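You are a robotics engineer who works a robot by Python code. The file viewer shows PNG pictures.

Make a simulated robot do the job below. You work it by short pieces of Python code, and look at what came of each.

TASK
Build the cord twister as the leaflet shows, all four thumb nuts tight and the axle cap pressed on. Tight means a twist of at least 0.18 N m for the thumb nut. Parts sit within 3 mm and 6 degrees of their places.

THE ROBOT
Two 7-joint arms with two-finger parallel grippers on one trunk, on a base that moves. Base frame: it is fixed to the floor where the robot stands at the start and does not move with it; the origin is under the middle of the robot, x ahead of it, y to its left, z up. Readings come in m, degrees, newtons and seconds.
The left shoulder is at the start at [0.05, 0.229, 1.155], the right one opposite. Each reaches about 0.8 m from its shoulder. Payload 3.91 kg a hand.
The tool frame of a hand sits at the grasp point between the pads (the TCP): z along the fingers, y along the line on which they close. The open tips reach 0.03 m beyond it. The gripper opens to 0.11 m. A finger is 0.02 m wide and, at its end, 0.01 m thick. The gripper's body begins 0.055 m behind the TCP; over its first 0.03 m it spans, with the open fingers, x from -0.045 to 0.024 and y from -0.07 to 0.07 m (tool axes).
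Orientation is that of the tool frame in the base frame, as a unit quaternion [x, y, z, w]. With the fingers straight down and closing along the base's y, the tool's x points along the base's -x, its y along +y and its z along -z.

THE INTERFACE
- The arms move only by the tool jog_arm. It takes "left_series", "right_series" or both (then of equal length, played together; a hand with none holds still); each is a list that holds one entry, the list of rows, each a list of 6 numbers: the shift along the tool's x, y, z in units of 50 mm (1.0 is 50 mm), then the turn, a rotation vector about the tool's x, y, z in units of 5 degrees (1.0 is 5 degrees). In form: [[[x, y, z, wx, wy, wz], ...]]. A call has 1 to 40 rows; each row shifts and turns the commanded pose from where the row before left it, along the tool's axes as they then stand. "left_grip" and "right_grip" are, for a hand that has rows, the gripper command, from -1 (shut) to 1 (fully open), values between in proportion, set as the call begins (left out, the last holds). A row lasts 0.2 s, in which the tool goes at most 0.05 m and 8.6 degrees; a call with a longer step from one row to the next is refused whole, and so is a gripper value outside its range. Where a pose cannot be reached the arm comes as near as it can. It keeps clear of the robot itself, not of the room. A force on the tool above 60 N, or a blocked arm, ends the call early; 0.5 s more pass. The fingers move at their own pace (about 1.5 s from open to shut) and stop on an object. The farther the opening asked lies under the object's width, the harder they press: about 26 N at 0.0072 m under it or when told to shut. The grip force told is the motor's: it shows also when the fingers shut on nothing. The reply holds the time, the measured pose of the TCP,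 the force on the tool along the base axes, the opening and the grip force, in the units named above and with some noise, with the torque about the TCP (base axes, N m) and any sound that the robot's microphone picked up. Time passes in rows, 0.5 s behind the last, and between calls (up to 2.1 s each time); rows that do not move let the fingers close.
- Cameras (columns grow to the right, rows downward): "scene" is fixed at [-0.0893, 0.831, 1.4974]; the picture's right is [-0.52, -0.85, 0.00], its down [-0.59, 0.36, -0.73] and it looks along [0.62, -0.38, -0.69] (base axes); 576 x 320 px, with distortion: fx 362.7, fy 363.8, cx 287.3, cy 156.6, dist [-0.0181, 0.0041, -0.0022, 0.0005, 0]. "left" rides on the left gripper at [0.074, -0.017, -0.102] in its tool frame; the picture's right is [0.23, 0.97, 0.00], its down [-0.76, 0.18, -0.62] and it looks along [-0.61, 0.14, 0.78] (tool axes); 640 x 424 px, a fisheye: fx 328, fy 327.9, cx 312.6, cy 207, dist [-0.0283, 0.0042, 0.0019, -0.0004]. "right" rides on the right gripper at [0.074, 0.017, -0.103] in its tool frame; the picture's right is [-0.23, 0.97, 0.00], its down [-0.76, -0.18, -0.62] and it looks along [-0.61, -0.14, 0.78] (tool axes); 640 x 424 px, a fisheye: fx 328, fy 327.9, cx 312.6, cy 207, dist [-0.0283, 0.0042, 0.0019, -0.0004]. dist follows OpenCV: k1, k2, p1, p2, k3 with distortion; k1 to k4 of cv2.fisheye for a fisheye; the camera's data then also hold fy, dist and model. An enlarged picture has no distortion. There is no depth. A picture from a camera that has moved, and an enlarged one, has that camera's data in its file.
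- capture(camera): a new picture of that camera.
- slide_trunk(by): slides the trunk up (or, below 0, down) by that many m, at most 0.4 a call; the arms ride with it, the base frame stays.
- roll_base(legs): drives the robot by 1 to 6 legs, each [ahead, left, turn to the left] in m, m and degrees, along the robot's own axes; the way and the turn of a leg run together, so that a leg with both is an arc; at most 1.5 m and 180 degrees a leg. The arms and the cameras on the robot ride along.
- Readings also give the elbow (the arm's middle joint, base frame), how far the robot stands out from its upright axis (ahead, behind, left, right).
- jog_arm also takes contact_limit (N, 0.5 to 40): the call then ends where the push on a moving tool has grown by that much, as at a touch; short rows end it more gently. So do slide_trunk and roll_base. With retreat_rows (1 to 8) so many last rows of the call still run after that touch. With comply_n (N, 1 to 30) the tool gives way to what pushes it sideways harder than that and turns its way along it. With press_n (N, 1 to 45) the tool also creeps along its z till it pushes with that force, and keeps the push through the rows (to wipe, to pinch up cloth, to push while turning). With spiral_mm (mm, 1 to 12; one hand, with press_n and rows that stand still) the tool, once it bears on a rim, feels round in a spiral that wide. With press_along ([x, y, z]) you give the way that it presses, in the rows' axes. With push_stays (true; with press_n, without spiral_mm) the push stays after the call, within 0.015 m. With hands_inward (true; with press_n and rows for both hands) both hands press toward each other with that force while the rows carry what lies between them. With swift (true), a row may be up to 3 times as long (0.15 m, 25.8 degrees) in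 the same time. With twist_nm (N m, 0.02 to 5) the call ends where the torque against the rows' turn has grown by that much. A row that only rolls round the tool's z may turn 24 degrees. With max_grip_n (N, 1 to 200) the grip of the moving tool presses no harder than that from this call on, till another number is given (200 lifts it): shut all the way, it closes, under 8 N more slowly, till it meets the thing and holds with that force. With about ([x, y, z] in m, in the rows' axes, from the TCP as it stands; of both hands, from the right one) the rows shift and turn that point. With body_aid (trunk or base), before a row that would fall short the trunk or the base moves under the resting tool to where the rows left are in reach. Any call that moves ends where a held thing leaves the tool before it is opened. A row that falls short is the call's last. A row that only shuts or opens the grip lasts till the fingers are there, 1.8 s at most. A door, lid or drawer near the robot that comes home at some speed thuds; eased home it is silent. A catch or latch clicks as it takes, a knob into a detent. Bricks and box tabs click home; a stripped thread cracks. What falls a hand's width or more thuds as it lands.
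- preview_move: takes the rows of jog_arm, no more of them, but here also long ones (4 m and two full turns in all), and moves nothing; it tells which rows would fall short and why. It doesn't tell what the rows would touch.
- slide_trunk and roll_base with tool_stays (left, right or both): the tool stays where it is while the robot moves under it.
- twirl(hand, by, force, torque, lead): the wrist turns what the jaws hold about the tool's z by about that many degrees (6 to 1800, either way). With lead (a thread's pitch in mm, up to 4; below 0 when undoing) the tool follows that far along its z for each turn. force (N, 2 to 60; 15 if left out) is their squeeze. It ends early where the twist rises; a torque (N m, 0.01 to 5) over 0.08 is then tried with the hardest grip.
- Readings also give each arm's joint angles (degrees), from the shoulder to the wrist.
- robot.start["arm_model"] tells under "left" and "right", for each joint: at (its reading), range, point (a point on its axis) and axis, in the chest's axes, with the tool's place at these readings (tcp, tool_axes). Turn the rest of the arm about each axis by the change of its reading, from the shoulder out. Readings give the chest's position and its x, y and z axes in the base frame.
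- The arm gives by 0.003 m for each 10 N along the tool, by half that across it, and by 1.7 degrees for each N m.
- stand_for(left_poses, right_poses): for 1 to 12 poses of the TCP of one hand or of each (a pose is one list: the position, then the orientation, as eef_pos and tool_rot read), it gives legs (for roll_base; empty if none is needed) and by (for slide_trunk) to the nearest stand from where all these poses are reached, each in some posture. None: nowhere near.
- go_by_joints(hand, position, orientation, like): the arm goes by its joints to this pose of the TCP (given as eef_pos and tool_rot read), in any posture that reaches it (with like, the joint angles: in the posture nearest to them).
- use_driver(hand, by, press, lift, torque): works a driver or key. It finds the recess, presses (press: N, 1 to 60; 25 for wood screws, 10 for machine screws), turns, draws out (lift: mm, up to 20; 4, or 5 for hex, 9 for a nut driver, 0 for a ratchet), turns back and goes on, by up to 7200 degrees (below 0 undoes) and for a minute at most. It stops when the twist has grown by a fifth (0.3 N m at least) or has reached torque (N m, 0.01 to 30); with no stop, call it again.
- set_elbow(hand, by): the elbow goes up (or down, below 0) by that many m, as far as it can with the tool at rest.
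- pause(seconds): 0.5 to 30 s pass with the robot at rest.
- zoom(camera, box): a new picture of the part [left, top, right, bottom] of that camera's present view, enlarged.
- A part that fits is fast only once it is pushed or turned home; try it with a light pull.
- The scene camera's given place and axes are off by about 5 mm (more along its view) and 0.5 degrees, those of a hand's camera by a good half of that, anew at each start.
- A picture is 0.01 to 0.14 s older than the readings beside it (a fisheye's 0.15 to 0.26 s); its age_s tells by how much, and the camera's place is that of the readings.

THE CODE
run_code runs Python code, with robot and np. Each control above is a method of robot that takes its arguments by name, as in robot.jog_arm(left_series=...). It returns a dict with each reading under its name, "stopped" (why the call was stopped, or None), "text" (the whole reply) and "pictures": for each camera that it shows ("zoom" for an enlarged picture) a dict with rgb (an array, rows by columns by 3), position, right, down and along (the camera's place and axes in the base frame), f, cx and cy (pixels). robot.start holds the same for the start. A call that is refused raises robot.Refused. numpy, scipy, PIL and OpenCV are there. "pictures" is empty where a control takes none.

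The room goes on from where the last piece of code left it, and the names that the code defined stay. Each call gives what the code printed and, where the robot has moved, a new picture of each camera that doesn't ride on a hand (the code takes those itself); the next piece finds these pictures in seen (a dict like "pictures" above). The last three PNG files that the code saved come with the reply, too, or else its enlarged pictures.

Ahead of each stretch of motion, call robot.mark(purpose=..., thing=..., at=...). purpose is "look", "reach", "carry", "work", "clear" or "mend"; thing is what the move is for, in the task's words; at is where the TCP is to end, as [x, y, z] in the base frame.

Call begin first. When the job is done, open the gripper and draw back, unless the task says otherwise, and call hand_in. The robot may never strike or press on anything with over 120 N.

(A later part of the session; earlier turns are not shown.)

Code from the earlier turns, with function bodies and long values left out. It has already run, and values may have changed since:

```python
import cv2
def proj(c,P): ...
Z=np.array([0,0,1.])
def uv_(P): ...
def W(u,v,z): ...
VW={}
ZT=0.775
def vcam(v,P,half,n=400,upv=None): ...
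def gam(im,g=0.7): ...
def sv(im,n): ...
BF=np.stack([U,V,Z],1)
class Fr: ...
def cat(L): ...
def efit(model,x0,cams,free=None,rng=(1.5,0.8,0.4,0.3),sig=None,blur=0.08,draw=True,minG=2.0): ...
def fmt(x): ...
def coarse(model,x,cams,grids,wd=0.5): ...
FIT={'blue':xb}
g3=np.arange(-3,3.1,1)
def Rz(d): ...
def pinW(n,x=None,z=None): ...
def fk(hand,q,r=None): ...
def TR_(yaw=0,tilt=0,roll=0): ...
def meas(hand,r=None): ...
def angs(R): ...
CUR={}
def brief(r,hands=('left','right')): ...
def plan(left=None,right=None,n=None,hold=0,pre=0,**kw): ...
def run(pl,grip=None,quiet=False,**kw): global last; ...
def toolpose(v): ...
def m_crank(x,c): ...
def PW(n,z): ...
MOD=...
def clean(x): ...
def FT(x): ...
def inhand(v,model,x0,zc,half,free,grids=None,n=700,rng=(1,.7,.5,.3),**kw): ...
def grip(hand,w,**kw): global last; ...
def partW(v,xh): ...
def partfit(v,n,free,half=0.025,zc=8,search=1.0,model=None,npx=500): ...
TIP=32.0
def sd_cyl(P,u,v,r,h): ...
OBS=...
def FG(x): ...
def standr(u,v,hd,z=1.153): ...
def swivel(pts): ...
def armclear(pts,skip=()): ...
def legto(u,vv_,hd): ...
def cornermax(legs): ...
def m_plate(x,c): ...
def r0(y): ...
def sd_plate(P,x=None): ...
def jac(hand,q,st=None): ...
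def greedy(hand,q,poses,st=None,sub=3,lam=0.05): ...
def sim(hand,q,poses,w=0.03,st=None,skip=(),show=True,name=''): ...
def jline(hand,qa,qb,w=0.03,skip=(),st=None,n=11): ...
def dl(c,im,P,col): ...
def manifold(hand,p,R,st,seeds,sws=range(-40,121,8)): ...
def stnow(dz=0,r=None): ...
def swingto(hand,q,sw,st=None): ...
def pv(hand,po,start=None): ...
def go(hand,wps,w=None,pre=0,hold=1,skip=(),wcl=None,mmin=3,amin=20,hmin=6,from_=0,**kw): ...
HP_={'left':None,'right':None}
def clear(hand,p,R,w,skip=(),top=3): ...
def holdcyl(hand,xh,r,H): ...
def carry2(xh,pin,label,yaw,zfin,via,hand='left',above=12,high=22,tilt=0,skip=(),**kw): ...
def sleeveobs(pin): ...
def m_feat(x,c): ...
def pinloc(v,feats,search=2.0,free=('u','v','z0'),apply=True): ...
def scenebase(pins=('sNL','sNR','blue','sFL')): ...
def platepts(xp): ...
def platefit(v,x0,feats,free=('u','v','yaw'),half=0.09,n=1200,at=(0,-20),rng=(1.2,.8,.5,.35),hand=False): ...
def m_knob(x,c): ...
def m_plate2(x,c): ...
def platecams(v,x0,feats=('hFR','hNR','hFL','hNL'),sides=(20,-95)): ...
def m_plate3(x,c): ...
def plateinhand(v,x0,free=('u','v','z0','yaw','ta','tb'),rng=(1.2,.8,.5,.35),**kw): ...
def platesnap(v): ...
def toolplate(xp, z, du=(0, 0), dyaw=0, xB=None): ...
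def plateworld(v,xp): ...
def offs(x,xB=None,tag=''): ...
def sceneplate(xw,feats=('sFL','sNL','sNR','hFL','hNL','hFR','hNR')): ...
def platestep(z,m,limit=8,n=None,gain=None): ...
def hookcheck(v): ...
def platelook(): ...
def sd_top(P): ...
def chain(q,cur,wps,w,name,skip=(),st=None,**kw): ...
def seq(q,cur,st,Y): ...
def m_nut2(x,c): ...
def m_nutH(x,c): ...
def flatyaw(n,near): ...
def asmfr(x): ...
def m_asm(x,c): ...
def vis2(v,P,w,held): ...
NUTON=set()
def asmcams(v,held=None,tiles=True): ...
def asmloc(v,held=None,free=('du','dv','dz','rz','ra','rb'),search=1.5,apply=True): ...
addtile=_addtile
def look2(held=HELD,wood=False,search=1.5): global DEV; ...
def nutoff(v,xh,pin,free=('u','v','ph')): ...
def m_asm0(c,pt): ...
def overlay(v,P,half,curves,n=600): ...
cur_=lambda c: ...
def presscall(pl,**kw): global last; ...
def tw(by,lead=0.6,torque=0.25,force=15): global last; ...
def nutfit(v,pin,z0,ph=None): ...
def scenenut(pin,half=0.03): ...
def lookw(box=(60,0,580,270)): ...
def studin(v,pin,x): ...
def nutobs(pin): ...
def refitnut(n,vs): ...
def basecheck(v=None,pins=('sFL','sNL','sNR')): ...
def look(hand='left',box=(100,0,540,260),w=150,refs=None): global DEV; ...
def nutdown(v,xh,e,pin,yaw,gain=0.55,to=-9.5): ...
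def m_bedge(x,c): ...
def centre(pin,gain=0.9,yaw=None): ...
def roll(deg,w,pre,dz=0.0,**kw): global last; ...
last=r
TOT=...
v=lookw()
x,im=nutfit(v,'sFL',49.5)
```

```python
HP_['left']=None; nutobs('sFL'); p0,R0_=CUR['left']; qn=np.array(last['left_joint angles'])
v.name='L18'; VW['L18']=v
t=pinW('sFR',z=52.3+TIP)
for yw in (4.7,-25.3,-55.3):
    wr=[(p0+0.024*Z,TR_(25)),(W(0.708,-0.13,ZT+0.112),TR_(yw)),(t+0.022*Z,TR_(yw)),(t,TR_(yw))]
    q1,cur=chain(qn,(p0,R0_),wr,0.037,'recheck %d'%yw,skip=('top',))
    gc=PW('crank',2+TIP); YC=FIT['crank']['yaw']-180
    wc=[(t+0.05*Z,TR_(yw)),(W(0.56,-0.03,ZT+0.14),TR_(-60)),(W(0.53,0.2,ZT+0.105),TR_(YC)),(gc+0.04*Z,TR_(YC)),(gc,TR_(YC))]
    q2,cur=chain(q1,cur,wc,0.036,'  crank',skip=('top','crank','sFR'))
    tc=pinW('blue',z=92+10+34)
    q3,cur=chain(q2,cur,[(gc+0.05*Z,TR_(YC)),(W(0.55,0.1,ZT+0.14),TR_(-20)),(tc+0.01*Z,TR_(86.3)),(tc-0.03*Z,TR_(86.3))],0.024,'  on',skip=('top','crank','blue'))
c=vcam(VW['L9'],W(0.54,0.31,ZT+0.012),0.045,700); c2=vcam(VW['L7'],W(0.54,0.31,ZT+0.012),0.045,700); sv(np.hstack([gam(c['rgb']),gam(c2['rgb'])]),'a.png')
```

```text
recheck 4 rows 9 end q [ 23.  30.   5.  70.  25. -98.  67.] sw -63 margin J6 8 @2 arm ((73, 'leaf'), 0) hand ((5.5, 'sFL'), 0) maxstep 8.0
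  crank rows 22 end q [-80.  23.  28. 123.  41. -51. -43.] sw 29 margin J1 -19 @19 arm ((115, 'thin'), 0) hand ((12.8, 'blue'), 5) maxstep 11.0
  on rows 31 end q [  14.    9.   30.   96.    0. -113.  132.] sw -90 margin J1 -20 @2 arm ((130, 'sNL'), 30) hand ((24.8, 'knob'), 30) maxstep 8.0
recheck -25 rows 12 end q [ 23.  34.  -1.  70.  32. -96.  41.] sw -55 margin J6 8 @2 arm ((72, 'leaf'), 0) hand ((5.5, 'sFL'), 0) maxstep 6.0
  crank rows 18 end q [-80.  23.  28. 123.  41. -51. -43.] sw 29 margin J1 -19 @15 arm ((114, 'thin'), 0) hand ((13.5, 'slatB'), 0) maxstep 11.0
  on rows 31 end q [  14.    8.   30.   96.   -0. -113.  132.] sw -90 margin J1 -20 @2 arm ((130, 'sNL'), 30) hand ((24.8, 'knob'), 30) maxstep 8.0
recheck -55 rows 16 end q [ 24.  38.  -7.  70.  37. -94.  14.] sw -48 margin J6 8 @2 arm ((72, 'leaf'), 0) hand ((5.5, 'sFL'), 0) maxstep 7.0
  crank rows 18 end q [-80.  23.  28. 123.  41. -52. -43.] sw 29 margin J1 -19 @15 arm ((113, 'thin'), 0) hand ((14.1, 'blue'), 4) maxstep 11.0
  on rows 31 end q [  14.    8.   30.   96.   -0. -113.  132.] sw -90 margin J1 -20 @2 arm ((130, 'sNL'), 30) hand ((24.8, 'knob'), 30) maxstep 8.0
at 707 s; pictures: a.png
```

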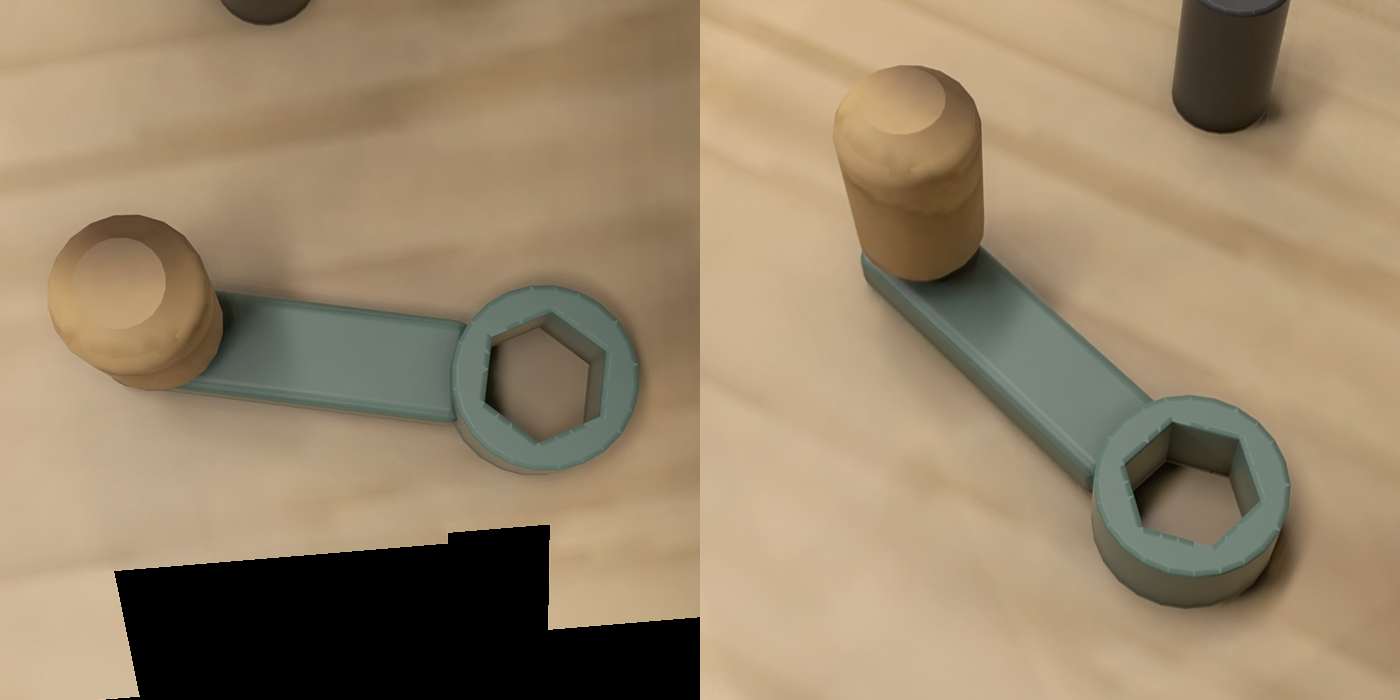

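```python
yw=4.7; t=pinW('sFR',z=52.6+TIP); HP_['left']=None
robot.mark(purpose='work',thing='thumb nut',at=t.tolist())
r=go('left',[(p0+0.026*Z,TR_(27)),(W(0.708,-0.13,ZT+0.114),TR_(yw)),(t+0.026*Z,TR_(yw)),(t+0.014*Z,TR_(yw))],hold=2,skip=('top',),blend=0.02,hmin=3,mmin=5)
v=lookw(box=(0,0,640,270)); x,im=nutfit(v,'sFR',49.3); x_,aim=asmloc(v,None,apply=False,free=('du','dv','dz'),search=1)
sv(np.hstack([cv2.resize(gam(v.base['rgb']),(755,500)),im,studin(v,'sFR',x)]),'b.png'); sv(aim,'a.png')
```

```text
sim rows 9 end q [  24.   30.    6.   72.   25. -100.   67.] sw -63 margin J6 7 @2 arm ((73, 'leaf'), 0) hand ((5.5, 'sFL'), 0) maxstep 8.0
left err mm [-2.7  0.3  0.3]
left uvz [ 689.4 -158.   886.6] ang [ 4.35 -0.14  0.09] F [ 0.2 -0.2 -0.3] M [-0.02 -0.03  0.02] w 0.0372 0.1 q [23.5, 29.8, 6.2, 72.6, 24.5, -100.8, 67.0] elb [0.54 0.1  1.04]
t 709.0 chest z 1.2767 stopped: None ["left joints allow a turn about the tool's z of: [260.0, -150.0]", 'stops so far: 2']
q-pred [-0. -1.  0.  1. -1. -1. -0.] arm ('thin', 120)
loc 598 corr [-0.37 -0.05 -0.48  0.09  0.08  0.03] tool [ 690.74 -158.8   886.28] [ 4.4  -0.1   0.05]
nut sFR z0 49.77 ph 9.7 off -0.49 0.02 0.025
asm ['e', 'e', 'e', 'e', 'e', 'e', 'e', 'e', 'e', 'e', 'e', 'a', 'k'] {'du': -0.79, 'dv': -1.63, 'dz': 1.62} 0.031
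at 709 s; pictures: scene, b.png, a.png
```

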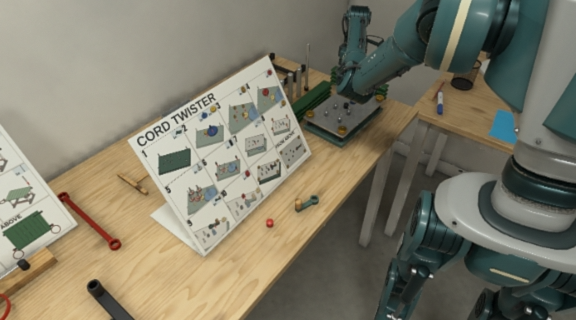

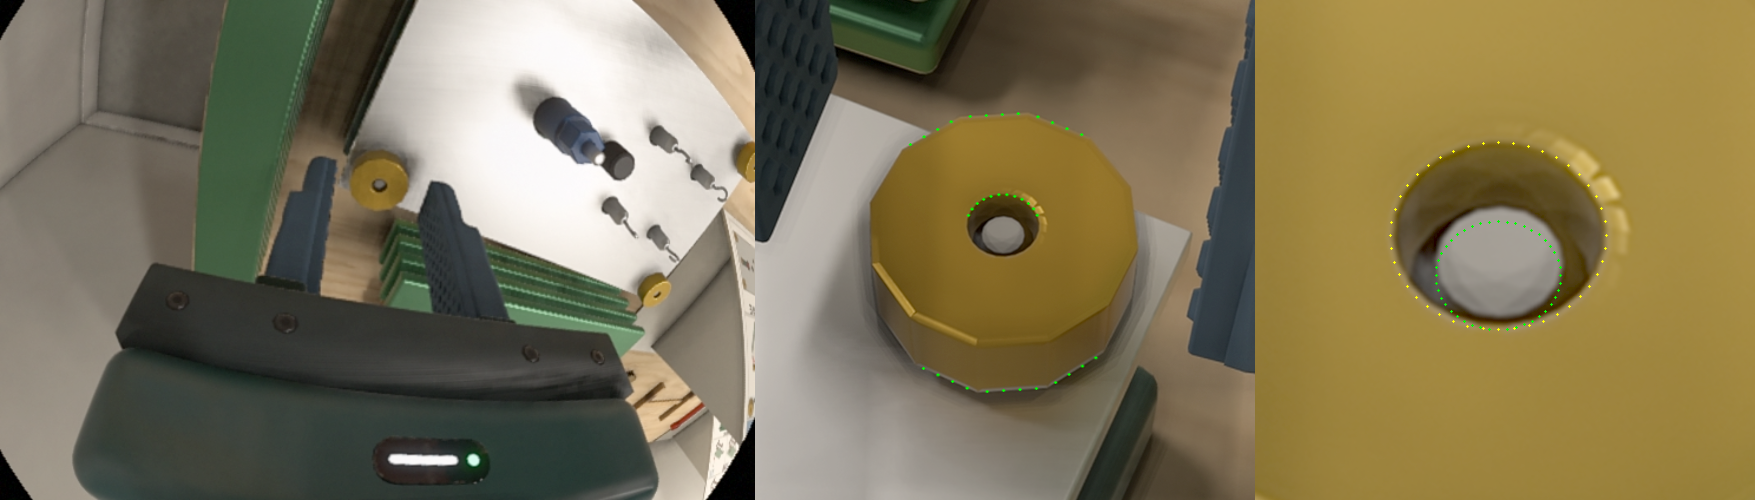

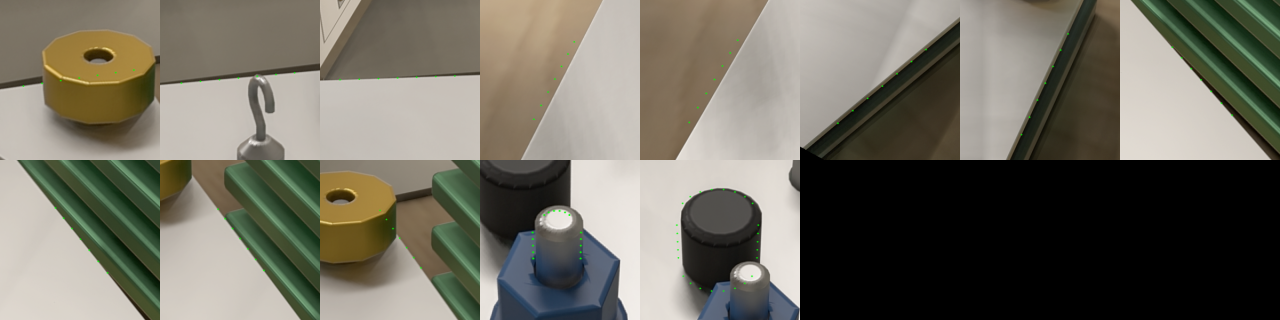

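```python
print('phase before',x['ph']); ph0=x['ph']
t=W(0.6918,-0.1583,ZT+0.0533+0.032)
r=run(plan(left=[(t,TR_(-5.3))],vmax=0.01,hold=1)); assert np.linalg.norm(r['left_contact_force'])<3
r=tw(90,lead=0.9,torque=0.25)
v=lookw(box=(0,0,640,270)); x,im=nutfit(v,'sFR',49.5)
sv(np.hstack([cv2.resize(gam(v.base['rgb']),(755,500)),im,studin(v,'sFR',x)]),'b.png')
```

```text
phase before 9.674169317357554
left err mm [-0.3  2.1  0.6]
left uvz [ 691.5 -156.2  873.6] ang [-5.09 -0.13  0.1 ] F [0.  0.  0.2] M [-0.02 -0.02  0.02] w 0.0372 0.1 q [23.0, 30.7, 4.1, 70.6, 26.3, -97.9, 58.4] elb [0.55 0.11 1.04]
t 710.1 chest z 1.2767 stopped: None ["left joints allow a turn about the tool's z of: [250.0, -160.0]", 'stops so far: 2']
left uvz [ 691.8 -156.9  873.6] ang [-18.1   -0.23  -0.01] F [-0.3  0.  -0.9] M [-0.03  0.01 -0.01] w 0.0374 0.0 q [22.9, 32.4, 1.7, 70.6, 28.9, -96.9, 47.0] elb [0.56 0.11 1.04]
t 720.9 chest z 1.2767 stopped: the twist at the wrist rose to the torque asked for ['stops so far: 2', 'fingers rolled: 11.0', 'strokes: 2', 'stopped: the twist at the wrist rose to the torque asked for']
loc 150 corr [-0.64  0.04 -0.35  0.09  0.03  0.06] tool [ 692.32 -158.56  872.41] [-17.98  -0.2    0.  ]
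nut sFR z0 48.76 ph 9.4 off 0.01 -0.1 0.054
at 721 s; pictures: scene, b.png
```

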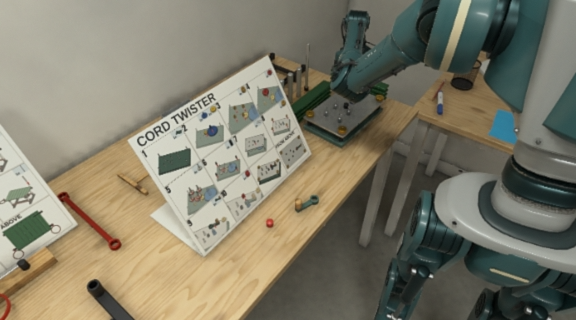

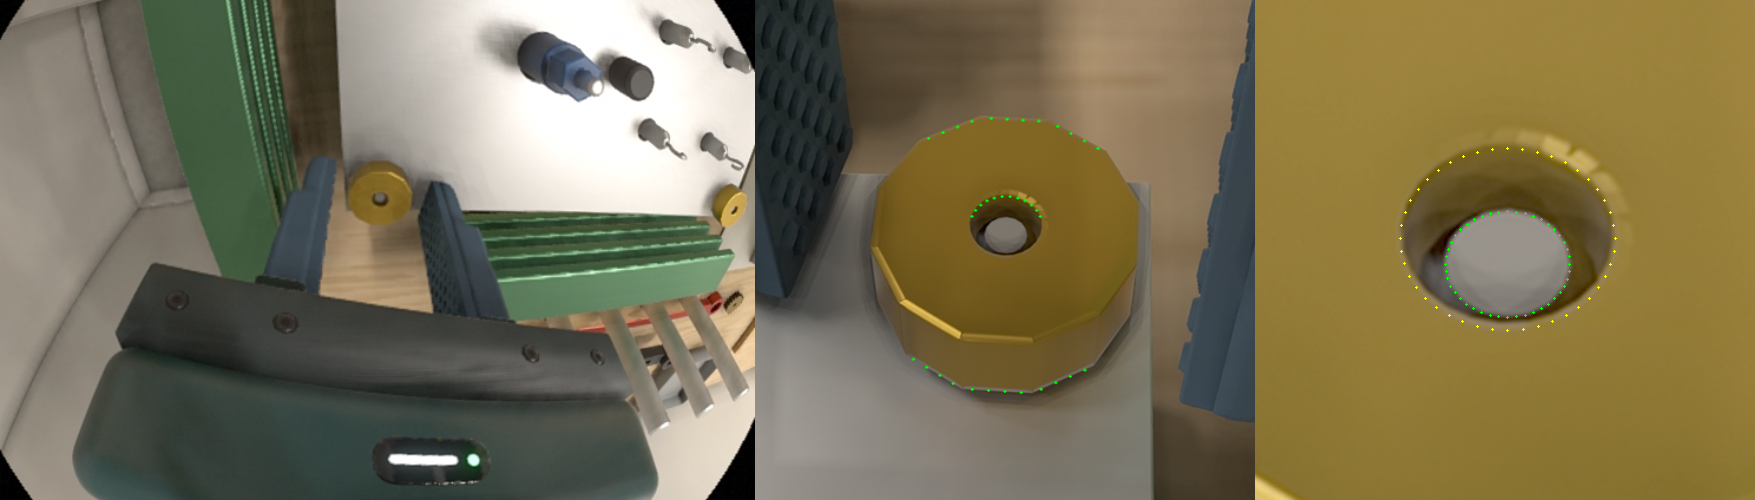

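```python
v.name='L19'; VW['L19']=v; addtile(v,pinW('blue',z=78),35)
def m_hex(x,c):
    f=FT(x); cp=c['position']; az=np.degrees(f.az(cp)[0]); mid=c.setdefault('mid',x['px']+30+60*np.arange(6)-az); cs_=np.cos(np.radians(mid))
    far=[i for i in range(6) if cs_[i]<0.1]; near=[i for i in range(6) if cs_[i]>0.3]
    return cat([f.poly(6,x['Rx'],x['px'],x['H'],k=4,idx=far),f.poly(6,x['Rx'],x['px'],x['H']-0.3,k=4,idx=near),f.poly(6,x['Rx'],x['px'],x['Hs'],k=4,idx=near),f.sil(cp,9.35,56,x['Hs']-2,n=4)])
b=uv_(pinW('blue'))*1e3; ims=[]
for k in ('L14','L16','L19'):
    c=vcam(VW[k],pinW('blue',z=76),0.019,500); x=dict(u=b[0],v=b[1],z0=0,Rx=8.05,px=-3.3,H=82.,Hs=69.4)
    x=coarse(m_hex,x,[c],dict(px=np.arange(-30,30,4)),0.3); c.pop('mid'); x,im=efit(m_hex,x,[c],free=('u','v','px','H','Hs','Rx'),rng=(1,.6,.4,.3),minG=0.6,sig=dict(u=.3,v=.3,Rx=.3)); print(k,fmt(x)); ims.append(im[0])
sv(np.hstack(ims),'a.png')
cs=[vcam(VW[k],W(0.54,0.305,ZT+0.012),0.04,900) for k in ('L9','L7')]
x,im=efit(m_crank,clean(FIT['crank']),cs,free=('u','v','yaw','Rx','px','H','r','w','t'),rng=(.8,.5,.3),minG=0.7); print(fmt(x)); FIT['crank']=clean(x)
cs2=[vcam(VW[k],PW('cap',7),0.016,450) for k in ('L9','L7')]
sv(np.hstack([np.hstack([cv2.resize(i,(450,450)) for i in im])]+[gam(c['rgb']) for c in cs2]),'b.png')
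```

```text
L14 {'u': 638.17, 'v': -91.91, 'z0': 0.0, 'Rx': 8.1, 'px': -2.58, 'H': 81.91, 'Hs': 70.22, '_rms': 0.03}
L16 {'u': 638.18, 'v': -90.48, 'z0': 0.0, 'Rx': 7.92, 'px': -2.84, 'H': 83.25, 'Hs': 71.31, '_rms': 0.02}
L19 {'u': 637.84, 'v': -92.78, 'z0': 0.0, 'Rx': 7.52, 'px': -2.64, 'H': 84.45, 'Hs': 71.01, '_rms': 0.02}
{'u': 531.74, 'v': 286.05, 'yaw': 72.39, 'Rx': 8.52, 'px': 29.09, 'H': 11.95, 'r': 11.97, 'rk': 8.23, 'L': 49.48, 'w': 7.71, 't': 5.49, '_rms': 0.04}
at 721 s; pictures: a.png, b.png
```

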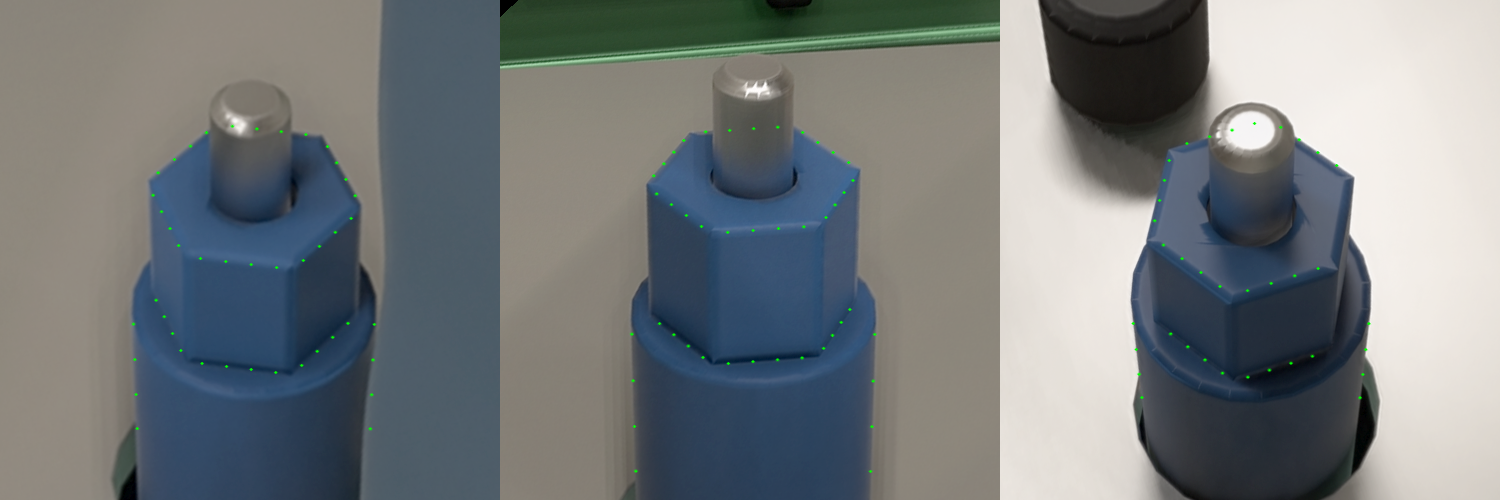

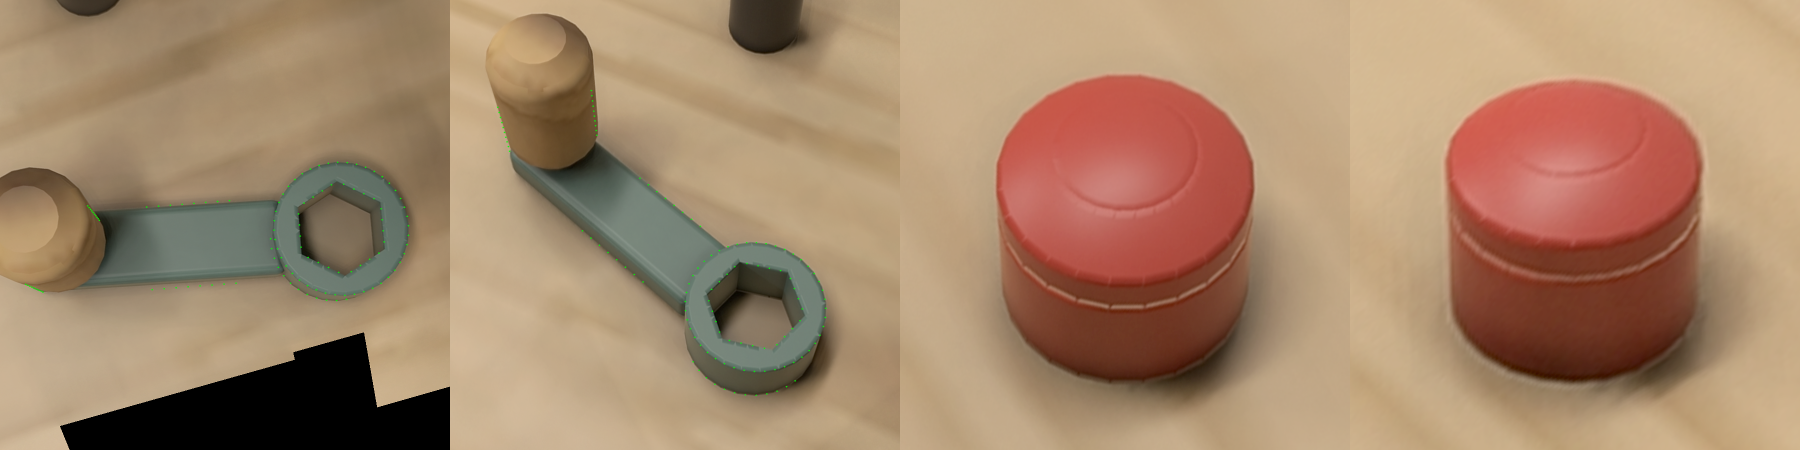

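```python
FIT['crank'].update(yaw=71.5,px=30.0); YC=71.5-180; YT=-92.7+180
OBS['crank']=lambda P: np.minimum(sd_cyl(P,547.4,333,9,42),sd_cyl(P,531.8,286.1,12,12))
p0,R0_=CUR['left']; qn=np.array(last['left_joint angles']); gc=PW('crank',2+TIP); tc=pinW('blue',z=92+8+34); gp=PW('cap',3+TIP)
for (u_,v_,hd),ph_,y1 in (((0.12,0.15,-45),W(0.52,-0.03,ZT+0.14),-70),((0.12,0.18,-35),W(0.50,-0.05,ZT+0.14),-80),((0.10,0.12,-25),W(0.47,-0.08,ZT+0.14),-80)):
    print('stand',u_,v_,hd)
    q1,cur=chain(qn,(p0,R0_),[(p0+0.035*Z,R0_),(W(0.58,-0.14,ZT+0.135),TR_((y1-18)/2)),(ph_,TR_(y1))],0.037,' back',skip=('top','sFR'))
    st=standr(u_,v_,hd,1.2767); p,R_,pts=fk('left',q1,st); print('  hand after',(uv_(p)*1e3).round(0),angs(R_),'right',(uv_(fk('right',last['right_joint angles'],st)[0])*1e3).round(0))
    q2,cur=chain(q1,(p,R_),[(gc+0.06*Z,TR_(YC)),(gc,TR_(YC))],0.036,' crank',skip=('crank',),st=st)
    q3,cur=chain(q2,cur,[(gc+0.05*Z,TR_(YC)),(W(0.55,0.1,ZT+0.14),TR_(-20)),(tc+0.008*Z,TR_(YT)),(tc-0.03*Z,TR_(YT))],0.024,' on',skip=('top','crank','blue'),st=st)
    q4,cur=chain(q3,cur,[(tc+0.015*Z,TR_(YT)),(W(0.55,0.15,ZT+0.13),TR_(30)),(gp+0.06*Z,TR_(0)),(gp,TR_(0))],0.03,' cap',skip=('top','crank','blue','cap'),st=st)
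    q5,cur=chain(q4,cur,[(gp+0.05*Z,TR_(0)),(W(0.56,0.12,ZT+0.14),TR_(0)),(tc+0.01*Z,TR_(0)),(tc-0.018*Z,TR_(0))],0.018,' on',skip=('top','crank','blue','cap'),st=st)
```

```text
stand 0.12 0.15 -45
 back rows 10 end q [ -11.   39.    2.  126.   41. -108.   28.] sw -43 margin J6 5 @6 arm ((115, 'thin'), 0) hand ((12.6, 'slatB'), 0) maxstep 8.0
  hand after [565. 172. 928.] [-38.32   0.     0.  ] right [ 326. -217. 1234.]
 crank rows 13 end q [-45.  53.   5. 120.  42. -69. -42.] sw -2 margin J6 7 @0 arm ((156, 'leaf'), 12) hand ((72.8, 'leaf'), 12) maxstep 8.0
 on rows 31 end q [  34.   -8.    5.   69.   -9. -103.  130.] sw -100 margin J6 -5 @18 arm ((150, 'thin'), 30) hand ((23.9, 'knob'), 30) maxstep 8.0
 cap rows 19 end q [-41.  23.  40. 107.  41. -85.  19.] sw -29 margin J6 -6 @7 arm ((118, 'leaf'), 18) hand ((28.7, 'knob'), 0) maxstep 10.0
 on rows 17 end q [  37.    8.  -18.   70.   17. -104.   59.] sw -73 margin J6 -4 @9 arm ((122, 'leaf'), 0) hand ((22.3, 'knob'), 16) maxstep 10.0
stand 0.12 0.18 -35
 back rows 12 end q [  -5.   39.   -6.  125.   41. -109.   23.] sw -44 margin J6 5 @7 arm ((115, 'thin'), 0) hand ((12.6, 'slatB'), 0) maxstep 6.0
  hand after [552. 251. 928.] [-38.32   0.    -0.  ] right [ 386. -145. 1234.]
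 crank rows 13 end q [-13.  53. -21. 115.  41. -79. -40.] sw -19 margin J6 7 @0 arm ((156, 'leaf'), 12) hand ((72.8, 'leaf'), 12) maxstep 7.0
 on rows 31 end q [ 49. -17.   1.  41. -11. -91. 134.] sw -102 margin J6 -4 @14 arm ((150, 'thin'), 30) hand ((23.9, 'knob'), 30) maxstep 8.0
 cap rows 19 end q [-26.  28.  23. 107.  34. -91.  24.] sw -41 margin J6 -5 @9 arm ((118, 'leaf'), 18) hand ((28.7, 'knob'), 0) maxstep 12.0
 on rows 17 end q [ 51.  -8. -22.  43.  12. -93.  56.] sw -77 margin J6 -4 @9 arm ((122, 'leaf'), 0) hand ((22.3, 'knob'), 16) maxstep 15.0
stand 0.1 0.12 -25
 back rows 12 end q [   3.   35.  -14.  122.   38. -112.   27.] sw -49 margin J6 3 @11 arm ((115, 'thin'), 0) hand ((12.6, 'slatB'), 0) maxstep 6.0
  hand after [518. 223. 928.] [-28.32  -0.    -0.  ] right [ 419. -154. 1234.]
 crank rows 15 end q [ -2.  53. -27. 107.  45. -79. -53.] sw -20 margin J6 4 @0 arm ((156, 'leaf'), 14) hand ((72.8, 'leaf'), 14) maxstep 7.0
 on rows 31 end q [ 52. -19.  -4.  34.  -8. -88. 130.] sw -98 margin J6 -2 @14 arm ((150, 'thin'), 30) hand ((23.9, 'knob'), 30) maxstep 8.0
 cap rows 19 end q [-13.  35.  14.  96.  36. -90.  17.] sw -42 margin J6 -3 @9 arm ((118, 'leaf'), 18) hand ((28.7, 'knob'), 0) maxstep 12.0
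 on rows 17 end q [ 53. -12. -26.  37.  14. -90.  50.] sw -75 margin J6 -2 @9 arm ((122, 'leaf'), 0) hand ((22.3, 'knob'), 16) maxstep 16.0
at 721 s; pictures: none, as the robot has not moved
```

```python
def rest(q1,cur,st,yc,yt,yp):
    q2,cur=chain(q1,cur,[(W(0.53,0.22,ZT+0.11),TR_(yc)),(gc+0.05*Z,TR_(yc)),(gc,TR_(yc))] if st is None else [(gc+0.06*Z,TR_(yc)),(gc,TR_(yc))],0.036,' crank',skip=('crank',),st=st)
    q3,cur=chain(q2,cur,[(gc+0.05*Z,TR_(yc)),(W(0.55,0.1,ZT+0.14),TR_((yc+yt)/2)),(tc+0.008*Z,TR_(yt)),(tc-0.03*Z,TR_(yt))],0.024,' on',skip=('top','crank','blue'),st=st)
    q4,cur=chain(q3,cur,[(tc+0.015*Z,TR_(yt)),(W(0.55,0.15,ZT+0.13),TR_((yt+yp)/2)),(gp+0.06*Z,TR_(yp)),(gp,TR_(yp))],0.03,' cap',skip=('top','crank','blue','cap'),st=st)
    q5,cur=chain(q4,cur,[(gp+0.05*Z,TR_(yp)),(W(0.56,0.12,ZT+0.14),TR_(yp)),(tc+0.01*Z,TR_(yp)),(tc-0.018*Z,TR_(yp))],0.018,' on',skip=('top','crank','blue','cap'),st=st)
for sw in (-10,10):
    qe,pts=swingto('left',qn,sw); print('== swivel',sw,'by',round(pts[3][2]-fk('left',qn)[2][3][2],3),qe.round(0))
    q1,cur=chain(qe,(p0,R0_),[(p0+0.035*Z,R0_),(W(0.58,-0.14,ZT+0.135),TR_(-45)),(W(0.52,-0.03,ZT+0.14),TR_(-70))],0.037,' back',skip=('top','sFR'))
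    print('same stand'); rest(q1,cur,None,YC,YT,0)
    st=standr(0.12,0.15,-45,1.2767); p,R_,pts=fk('left',q1,st); print('turned'); rest(q1,(p,R_),st,YC,YT,0)
```

```text
== swivel -10 by 0.099 [ 38.  57. -50.  71.  68. -76.  65.]
 back rows 10 end q [ 26.  79. -56. 126.  63. -73.  55.] sw 5 margin J4 18 @9 arm ((112, 'leaf'), 2) hand ((12.6, 'slatB'), 0) maxstep 8.0
same stand
 crank rows 11 end q [  16.   95. -117.  123.  -22.  -30.   75.] sw 108 margin J4 4 @5 arm ((143, 'leaf'), 0) hand ((42.5, 'sNL'), 3) maxstep 16.0
 on rows 31 end q [ 43.  74. -70.  96.  74. -67. 187.] sw 9 margin J7 -16 @28 arm ((126, 'leaf'), 30) hand ((23.9, 'knob'), 30) maxstep 7.0
 cap rows 17 end q [  70.  123. -165.  105.  -20.   -4.  155.] sw 92 margin J3 -18 @16 arm ((118, 'leaf'), 16) hand ((29.0, 'hNL'), 4) maxstep 13.0
 on rows 17 end q [ 14.  66. -29.  98.  65. -81.  95.] sw -9 margin J3 -16 @0 arm ((107, 'leaf'), 16) hand ((22.3, 'knob'), 16) maxstep 15.0
turned
 crank rows 13 end q [ 11.  86. -71. 120.  45. -44. -11.] sw 39 margin J4 14 @7 arm ((156, 'leaf'), 12) hand ((72.8, 'leaf'), 12) maxstep 7.0
 on rows 31 end q [ 45.  21. -45.  69.  43. -93. 161.] sw -43 margin J7 9 @28 arm ((149, 'leaf'), 21) hand ((23.9, 'knob'), 30) maxstep 8.0
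 cap rows 17 end q [-17.  99. -59. 108.  59. -16.  82.] sw 71 margin J7 9 @1 arm ((118, 'leaf'), 16) hand ((29.0, 'hNL'), 4) maxstep 13.0
 on rows 17 end q [ 47.  23. -48.  70.  46. -94.  76.] sw -40 margin J6 15 @12 arm ((122, 'leaf'), 0) hand ((22.3, 'knob'), 16) maxstep 14.0
== swivel 10 by 0.149 [ 59.  62. -84.  71.  83. -65.  69.]
 back rows 10 end q [ 58.  80. -90. 126.  65. -68.  57.] sw 12 margin J4 18 @9 arm ((116, 'thin'), 0) hand ((12.6, 'slatB'), 0) maxstep 8.0
same stand
 crank rows 11 end q [  64.  103. -158.  123.   -8.  -27.   53.] sw 96 margin J3 -11 @10 arm ((156, 'leaf'), 10) hand ((42.5, 'sNL'), 3) maxstep 13.0
 on rows 31 end q [  75.   74. -108.   96.   81.  -58.  189.] sw 21 margin J7 -17 @30 arm ((147, 'leaf'), 30) hand ((23.9, 'knob'), 30) maxstep 10.0
 cap rows 17 end q [  72.  126. -164.  105.   18.   -4.  114.] sw 88 margin J7 -17 @1 arm ((118, 'leaf'), 16) hand ((29.0, 'hNL'), 4) maxstep 9.0
 on rows 17 end q [ 54.  76. -81.  98.  77. -65. 101.] sw 12 margin J3 -15 @0 arm ((122, 'leaf'), 0) hand ((22.3, 'knob'), 16) maxstep 9.0
turned
 crank rows 13 end q [  44.   86. -105.  120.   44.  -42.   -8.] sw 42 margin J4 14 @7 arm ((156, 'leaf'), 12) hand ((72.8, 'leaf'), 12) maxstep 8.0
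 on rows 31 end q [ 60.  29. -76.  69.  66. -80. 171.] sw -14 margin J7 -0 @28 arm ((147, 'leaf'), 30) hand ((23.9, 'knob'), 30) maxstep 8.0
 cap rows 17 end q [  32.   98. -102.  108.   63.  -23.   72.] sw 62 margin J7 -1 @1 arm ((118, 'leaf'), 16) hand ((29.0, 'hNL'), 4) maxstep 15.0
 on rows 17 end q [ 62.  30. -77.  70.  68. -80.  84.] sw -12 margin J4 18 @6 arm ((122, 'leaf'), 0) hand ((22.3, 'knob'), 16) maxstep 10.0
at 721 s; pictures: none, as the robot has not moved
```

```python
ph_=W(0.52,-0.03,ZT+0.14)
robot.mark(purpose='clear',thing='thumb nut',at=ph_.tolist())
r=robot.set_elbow(hand='left',by=0.092); last=r; brief(r,('left',)); print(swivel(fk('left',last['left_joint angles'])[2]))
p0,R0_=CUR['left']
r=go('left',[(p0+0.04*Z,R0_),(W(0.58,-0.145,ZT+0.138),TR_(-45)),(ph_,TR_(-75))],hold=0,skip=('top',),blend=0.025,hmin=3,mmin=8)
leg=legto(0.12,0.15,-45); print(leg,cornermax([leg]))
st=standr(0.12,0.15,-45,1.2767); p,R_,pts=fk('left',last['left_joint angles'],st); print((uv_(p)*1e3).round(0),clear('left',p,R_,0.037),armclear(pts,('wall',)))
assert clear('left',p,R_,0.037)[0][1]>40
robot.mark(purpose='reach',thing='crank',at=gc.tolist())
r=robot.roll_base(legs=[leg]); last=r; brief(r); print(r['robot x, y, heading'],uv_(np.array(r['chest position'])))
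CUR['left']=meas('left',r); CUR['right']=meas('right',r)
v=look(); sv(cv2.resize(gam(v.base['rgb']),(960,636)),'a.png')
```

```text
left uvz [ 691.5 -157.7  872.6] ang [-17.99  -0.23  -0.01] F [ 0.  -0.2  0.1] M [-0.    0.02  0.01] w 0.0374 0.0 q [35.6, 55.7, -44.7, 70.6, 64.8, -77.9, 64.6] elb [0.63 0.13 1.13]
t 722.5 chest z 1.2769 stopped: None ['stops so far: 2']
-13.510018633217436
sim rows 11 end q [ 22.  78. -51. 126.  63. -74.  49.] sw 4 margin J4 18 @10 arm ((109, 'leaf'), 5) hand ((5.3, 'sFR'), 0) maxstep 7.0
left err mm [-0.8  0.4  1.3]
left uvz [519.2 -29.6 929. ] ang [-74.98  -0.31   0.15] F [-0.1 -0.6 -0.1] M [-0.02  0.01 -0.02] w 0.0374 0.0 q [21.8, 78.0, -51.1, 126.6, 62.8, -74.6, 49.4] elb [0.66 0.22 1.21]
t 725.1 chest z 1.2765 stopped: None ["left joints allow a turn about the tool's z of: [220.0, -120.0]", 'stops so far: 2']
q-pred [ 0.  0.  0.  0. -0. -0.  0.] arm ('leaf', 134)
[0.027383873603678846, -0.027587270128831314, 31.4] [np.float64(0.328), np.float64(0.335), np.float64(0.341), np.float64(0.346), np.float64(0.35), np.float64(0.352), np.float64(0.354)]
[564. 172. 929.] [('sNL', 92.0), ('leaf', 92.0), ('top', 95.5)] ('leaf', 181)
left uvz [563.6 166.8 928.8] ang [-43.68  -0.11   0.02] F [ 0.8 -1.1 -1.1] M [ 0.01 -0.02 -0.03] w 0.0374 0.1 q [21.9, 77.9, -51.1, 126.5, 62.9, -74.7, 49.4] elb [0.56 0.45 1.21]
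right uvz [ 323.8 -221.  1233.2] ang [-56.55  -0.4   -0.12] F [-0.1 -0.5  0.2] M [-0.    0.02 -0.01] w 0.0296 0.1 q [107.8, 34.8, -84.1, 105.8, -71.5, 101.1, -95.2] elb [ 0.06 -0.34  1.36]
t 727.1 chest z 1.2768 stopped: None ['stops so far: 2']
[0.0556, 0.1823, -23.2] [0.1215 0.1493 1.2768]
loc 1969 corr [-0.12  1.46  0.76 -0.05 -0.01  0.08] tool [565.3 167.1 928.2] [-43.57  -0.1    0.02]
dev [ 1.7  0.3 -0.6]
at 727 s; pictures: scene, a.png
```

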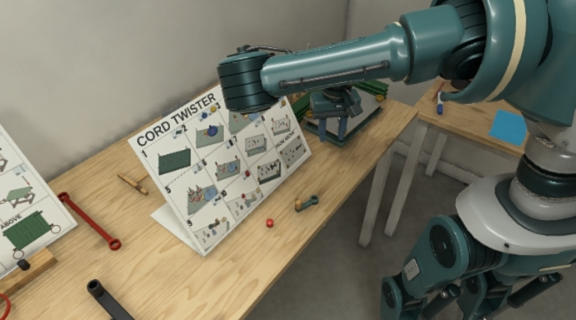

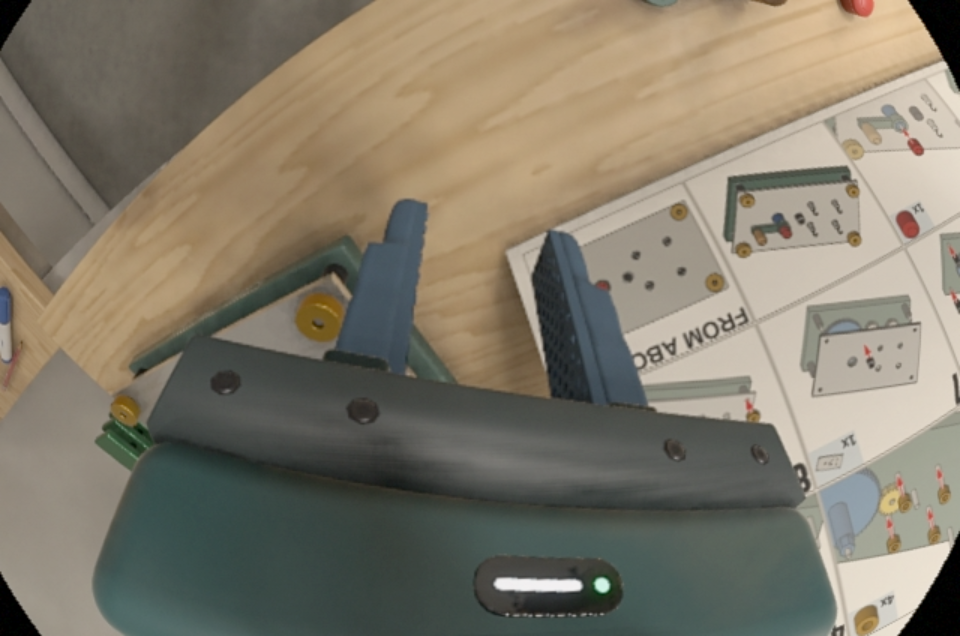

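```python
gc=PW('crank',2.2+TIP); Rr=TR_(YC)
r=go('left',[(gc+0.06*Z+W(0,-0.01,0),TR_(YC+5)),(gc+0.016*Z,Rr)],hold=2,skip=(),blend=0.025,hmin=3,mmin=8)
v=look(); addtile(v,PW('crank',8),45)
def m_ring(x,c):
    f0=FT(x); f=Fr(f0.o,f0.R@Rz(x['yaw'])); cp=c['position']; L=[f.poly(6,x['Rx'],30,x['H'],k=4),f.circ(cp,x['r'],x['H']-0.3,150,210,n=8)]
    L+=[f.seg([15,s*8.0,3.0],[34,s*8.0,3.0],7) for s in (1,-1)]
    return cat(L)
MOD['cr']=m_ring; FIT['crank'].update(Rx=8.52,H=11.95,r=11.97)
x,im=partfit(v,'crank',['u','v','yaw'],half=0.03,zc=6,npx=600); sv(np.hstack([cv2.resize(gam(v.base['rgb']),(906,600)),im]),'a.png')
```

```text
sim rows 12 end q [  6.  89. -66. 123.  46. -44. -10.] sw 40 margin J4 14 @7 arm ((158, 'crank'), 11) hand ((9.0, 'crank'), 11) maxstep 7.0
left err mm [-1.8 -0.7  0.6]
left uvz [530.  285.3 838.5] ang [-108.6    -0.08    0.08] F [-0.5  0.3 -0.6] M [ 0.02  0.   -0.01] w 0.0374 0.1 q [4.8, 89.2, -65.1, 123.1, 45.4, -43.9, -9.8] elb [0.54 0.48 1.25]
t 730.2 chest z 1.2768 stopped: None ["left joints allow a turn about the tool's z of: [160.0, -180.0]", 'stops so far: 2']
q-pred [-1.  0.  1.  0. -0.  0.  0.] arm ('crank', 160)
loc 265 corr [ 0.41  2.13 -0.28  0.09 -0.05  0.04] tool [532.1  286.13 837.96] [-108.59    0.11    0.27]
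dev [0.4 0.1 0.1]
crank {'u': np.float64(-0.06), 'v': np.float64(0.03), 'yaw': np.float64(1.13)} 0.061
at 730 s; pictures: scene, a.png
```

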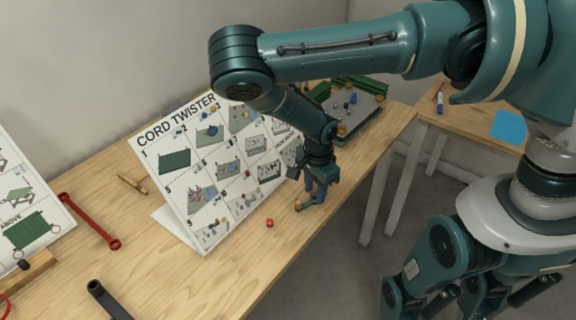

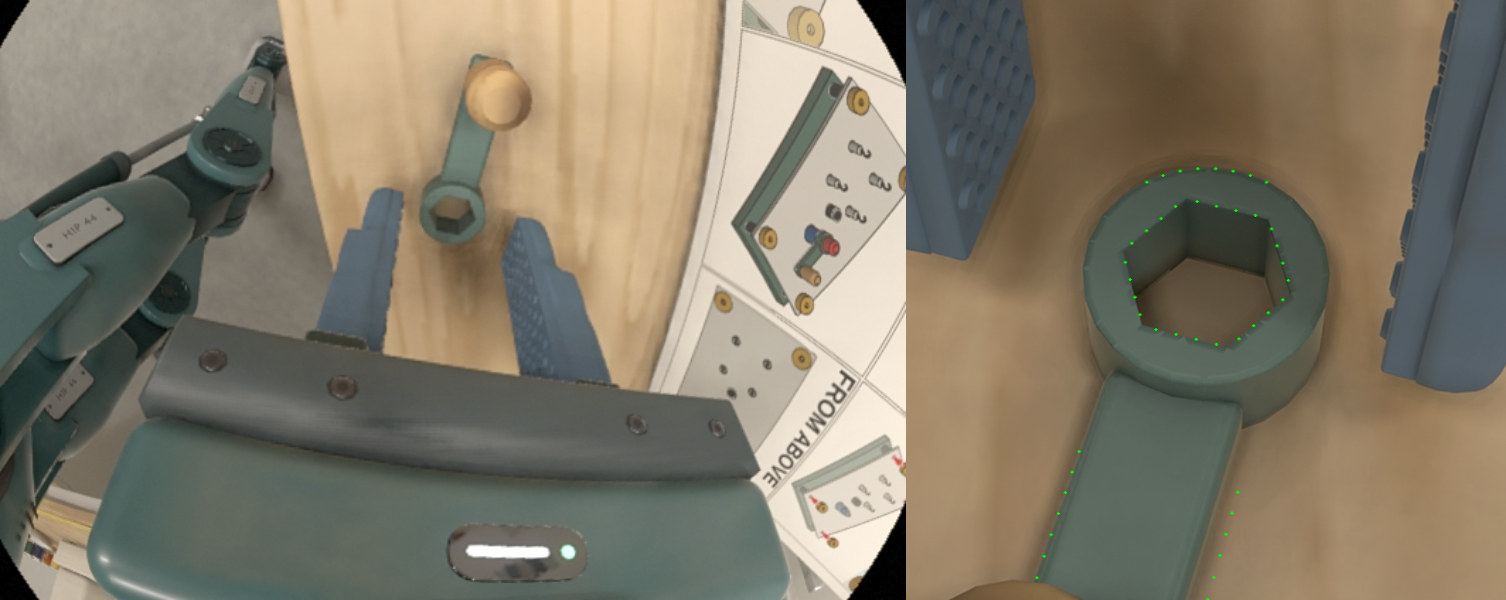

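```python
def m_ring(x,c):
    f0=FT(x); f=Fr(f0.o,f0.R@Rz(x['yaw'])); cp=c['position']; L=[f.poly(6,x['Rx'],30,x['H']-0.2,k=4),f.circ(cp,x['r'],x['H']-0.3,150,210,n=8)]
    L+=[f.seg([15,s*x['w'],x['t']],[31,s*x['w'],x['t']],7) for s in (1,-1)]
    return cat(L)
MOD['cr']=m_ring; FIT['crank'].update(w=7.0,t=4.5)
x,im=partfit(v,'crank',['u','v','yaw','w','t'],half=0.03,zc=6,npx=600); print(fmt(x)); assert x['_rms']<0.08; FIT['crank']=clean(x)
YC=x['yaw']-180; R=TR_(YC)
r=run(plan(left=[(PW('crank',2.4+TIP),R)],vmax=0.012)); assert np.linalg.norm(r['left_contact_force'])<3
r=grip('left',0.0); v=look(); p,Rt=toolpose(v); o=uv_(TR_(0)@Rt.T@(PW('crank',0)-p))*1e3
x0=dict(FIT['crank'],u=o[0],v=0.25,z0=o[2],ta=0,tb=0,yaw=x['yaw']-angs(Rt)[0]); print(o.round(2))
xh,im2=inhand(v,m_ring,x0,6,0.03,['u','v','yaw'],dict(u=g3/3,v=g3/6),n=600); print(fmt(xh))
sv(np.hstack([im,im2]),'a.png')
```

```text
crank {'u': np.float64(-0.05), 'v': np.float64(-0.07), 'yaw': np.float64(0.0), 'w': np.float64(-0.1), 't': np.float64(1.24)} 0.015
{'u': 531.7, 'v': 285.98, 'yaw': 71.5, 'Rx': 8.52, 'px': 30.0, 'H': 11.95, 'r': 11.97, 'rk': 8.23, 'L': 49.48, 'w': 6.9, 't': 5.74, '_rms': 0.01}
left err mm [-1.  -0.6  0.4]
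left uvz [530.7 285.4 822.5] ang [-108.6    -0.08    0.08] F [-0.5 -0.8  0.5] M [-0.02 -0.02 -0.02] w 0.0374 0.1 q [4.2, 86.4, -65.5, 120.2, 43.9, -43.5, -9.9] elb [0.55 0.48 1.24]
t 731.4 chest z 1.2768 stopped: None ["left joints allow a turn about the tool's z of: [160.0, -180.0]", 'stops so far: 2']
left uvz [531.  285.6 822.5] ang [-108.6    -0.32   -0.01] F [-0.4 -0.5  0.3] M [-0.03  0.01  0.01] w 0.0235 26.1 q [4.2, 86.6, -65.5, 120.0, 44.8, -42.8, -10.6] elb [0.55 0.48 1.24]
t 732.2 chest z 1.2768 stopped: None ["left joints allow a turn about the tool's z of: [160.0, -180.0]", 'stops so far: 2']
loc 258 corr [-0.97  2.51  0.45  0.06 -0.06  0.14] tool [532.22 286.42 821.04] [-108.52   -0.32   -0.09]
dev [ 0.5  0.4 -1.1]
[  0.4   -0.3  -33.34]
{'u': 0.52, 'v': 0.2, 'yaw': 180.44, 'Rx': 8.52, 'px': 30.0, 'H': 11.95, 'r': 11.97, 'rk': 8.23, 'L': 49.48, 'w': 6.9, 't': 5.74, 'z0': -33.34, 'ta': 0.0, 'tb': 0.0, '_hand': 1.0, '_rms': 0.02}
at 732 s; pictures: scene, a.png
```

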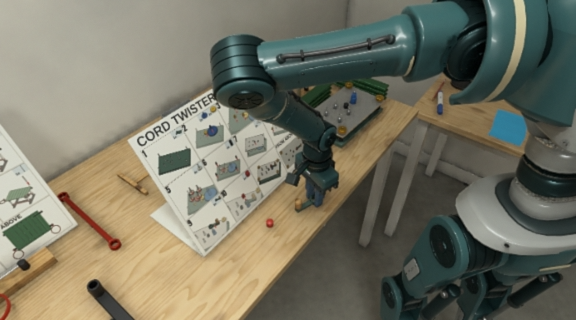

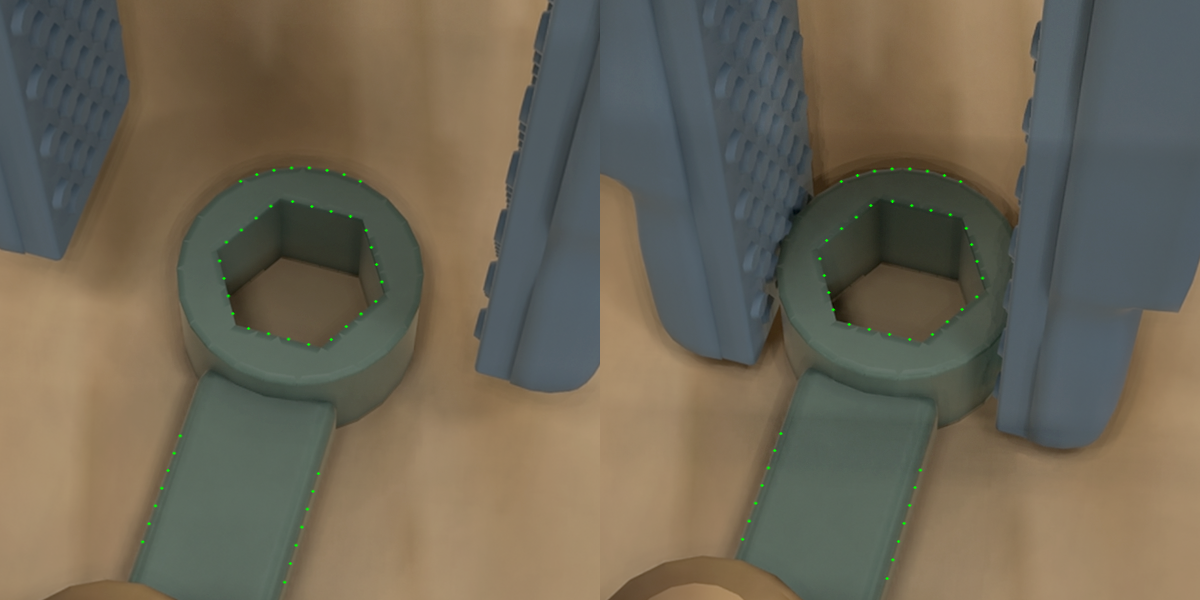

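```python
del OBS['crank']; f0=FT(xh); fc=Fr(f0.o,f0.R@Rz(xh['yaw'])); a=np.linspace(0,2*np.pi,16)
P=np.vstack([np.stack([cx+rr*np.cos(a),rr*np.sin(a),z+0*a],-1) for cx,rr,z in ((0,12,0),(0,12,12),(20,7,0),(35,7,0),(49.5,9,0),(49.5,9,20),(49.5,9,42))]); HP_['left']=fc.w(P)@TR_(0)*1e3
yaw=-92.7-xh['yaw']+360; print(yaw); p0,R0_=CUR['left']; HELD=(12,20,35)
r=carry2(xh,'blue','crank',yaw,70,[(p0+0.05*Z,R0_),(W(0.55,0.1,ZT+0.14),TR_(-15))],above=7,high=10,hmin=12,hold=2,mmin=6)
v=look(); addtile(v,pinW('blue',z=95),45)
def crankoff(v,xh):
    xh,im=inhand(v,m_ring,xh,6,0.03,['u','v','yaw'],n=600,rng=(.8,.5,.3)); o,Rp=partW(v,xh); e=uv_(o-pinW('blue',z=0))*1e3; az=angs(toolpose(v)[1])[0]+xh['yaw']-360
    print('in hand',{k:round(float(xh[k]),2) for k in ('u','v','yaw')},'bottom rel axle foot',e.round(2),'arm az',round(az,2))
    c=vcam(v,pinW('blue',z=84),0.022,600); im2=gam(c['rgb'],0.55).copy(); f=Fr(pinW('blue',z=0),BF)
    for Pc,col in ((f.poly(6,8.08,-2.7,82,k=5)[0],(0,255,0)),(f.circ(c['position'],2.0,91.66)[0],(255,255,0)),(f.sil(c['position'],9.35,52,69)[0],(255,0,0)),(f.circ(c['position'],9.35,49.5,-80,80)[0],(255,0,0))):
        for q in proj(c,Pc): cv2.circle(im2,(int(round(q[0]*16)),int(round(q[1]*16))),16,col,-1,cv2.LINE_AA,4)
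    sv(np.hstack([cv2.resize(gam(v.base['rgb']),(755,500)),cv2.resize(im,(500,500)),cv2.resize(im2,(500,500))]),'a.png'); return xh,e,az
xh,e,az=crankoff(v,xh)
```

```text
86.86309038982932
sim rows 30 end q [ 44.  21. -39.  73.  40. -99. 160.] sw -48 margin J7 12 @28 arm ((150, 'leaf'), 20) hand ((28.9, 'hNR'), 22) maxstep 7.0
left err mm [-0.6 -3.  -1.1]
left uvz [637.8 -95.2 918.6] ang [86.55 -0.12  0.23] F [-0.6 -0.1 -0.7] M [ 0.    0.   -0.03] w 0.0235 26.3 q [44.1, 20.5, -39.2, 72.7, 40.2, -99.7, 159.7] elb [0.54 0.19 1.07]
t 738.8 chest z 1.2763 stopped: None ["left joints allow a turn about the tool's z of: [340.0, -50.0]", 'stops so far: 2']
q-pred [ 0. -0. -0. -0.  0. -0. -0.] arm ('leaf', 157)
loc 693 corr [ 2.01 -1.2   0.37  0.11 -0.16  0.1 ] tool [638.77 -95.64 918.87] [86.49 -0.13  0.17]
dev [ 0.4 -3.5 -0.8]
in hand {'u': 0.52, 'v': 0.24, 'yaw': 180.36} bottom rel axle foot [ 0.24 -3.42 97.83] arm az -93.15
at 739 s; pictures: scene, a.png
```

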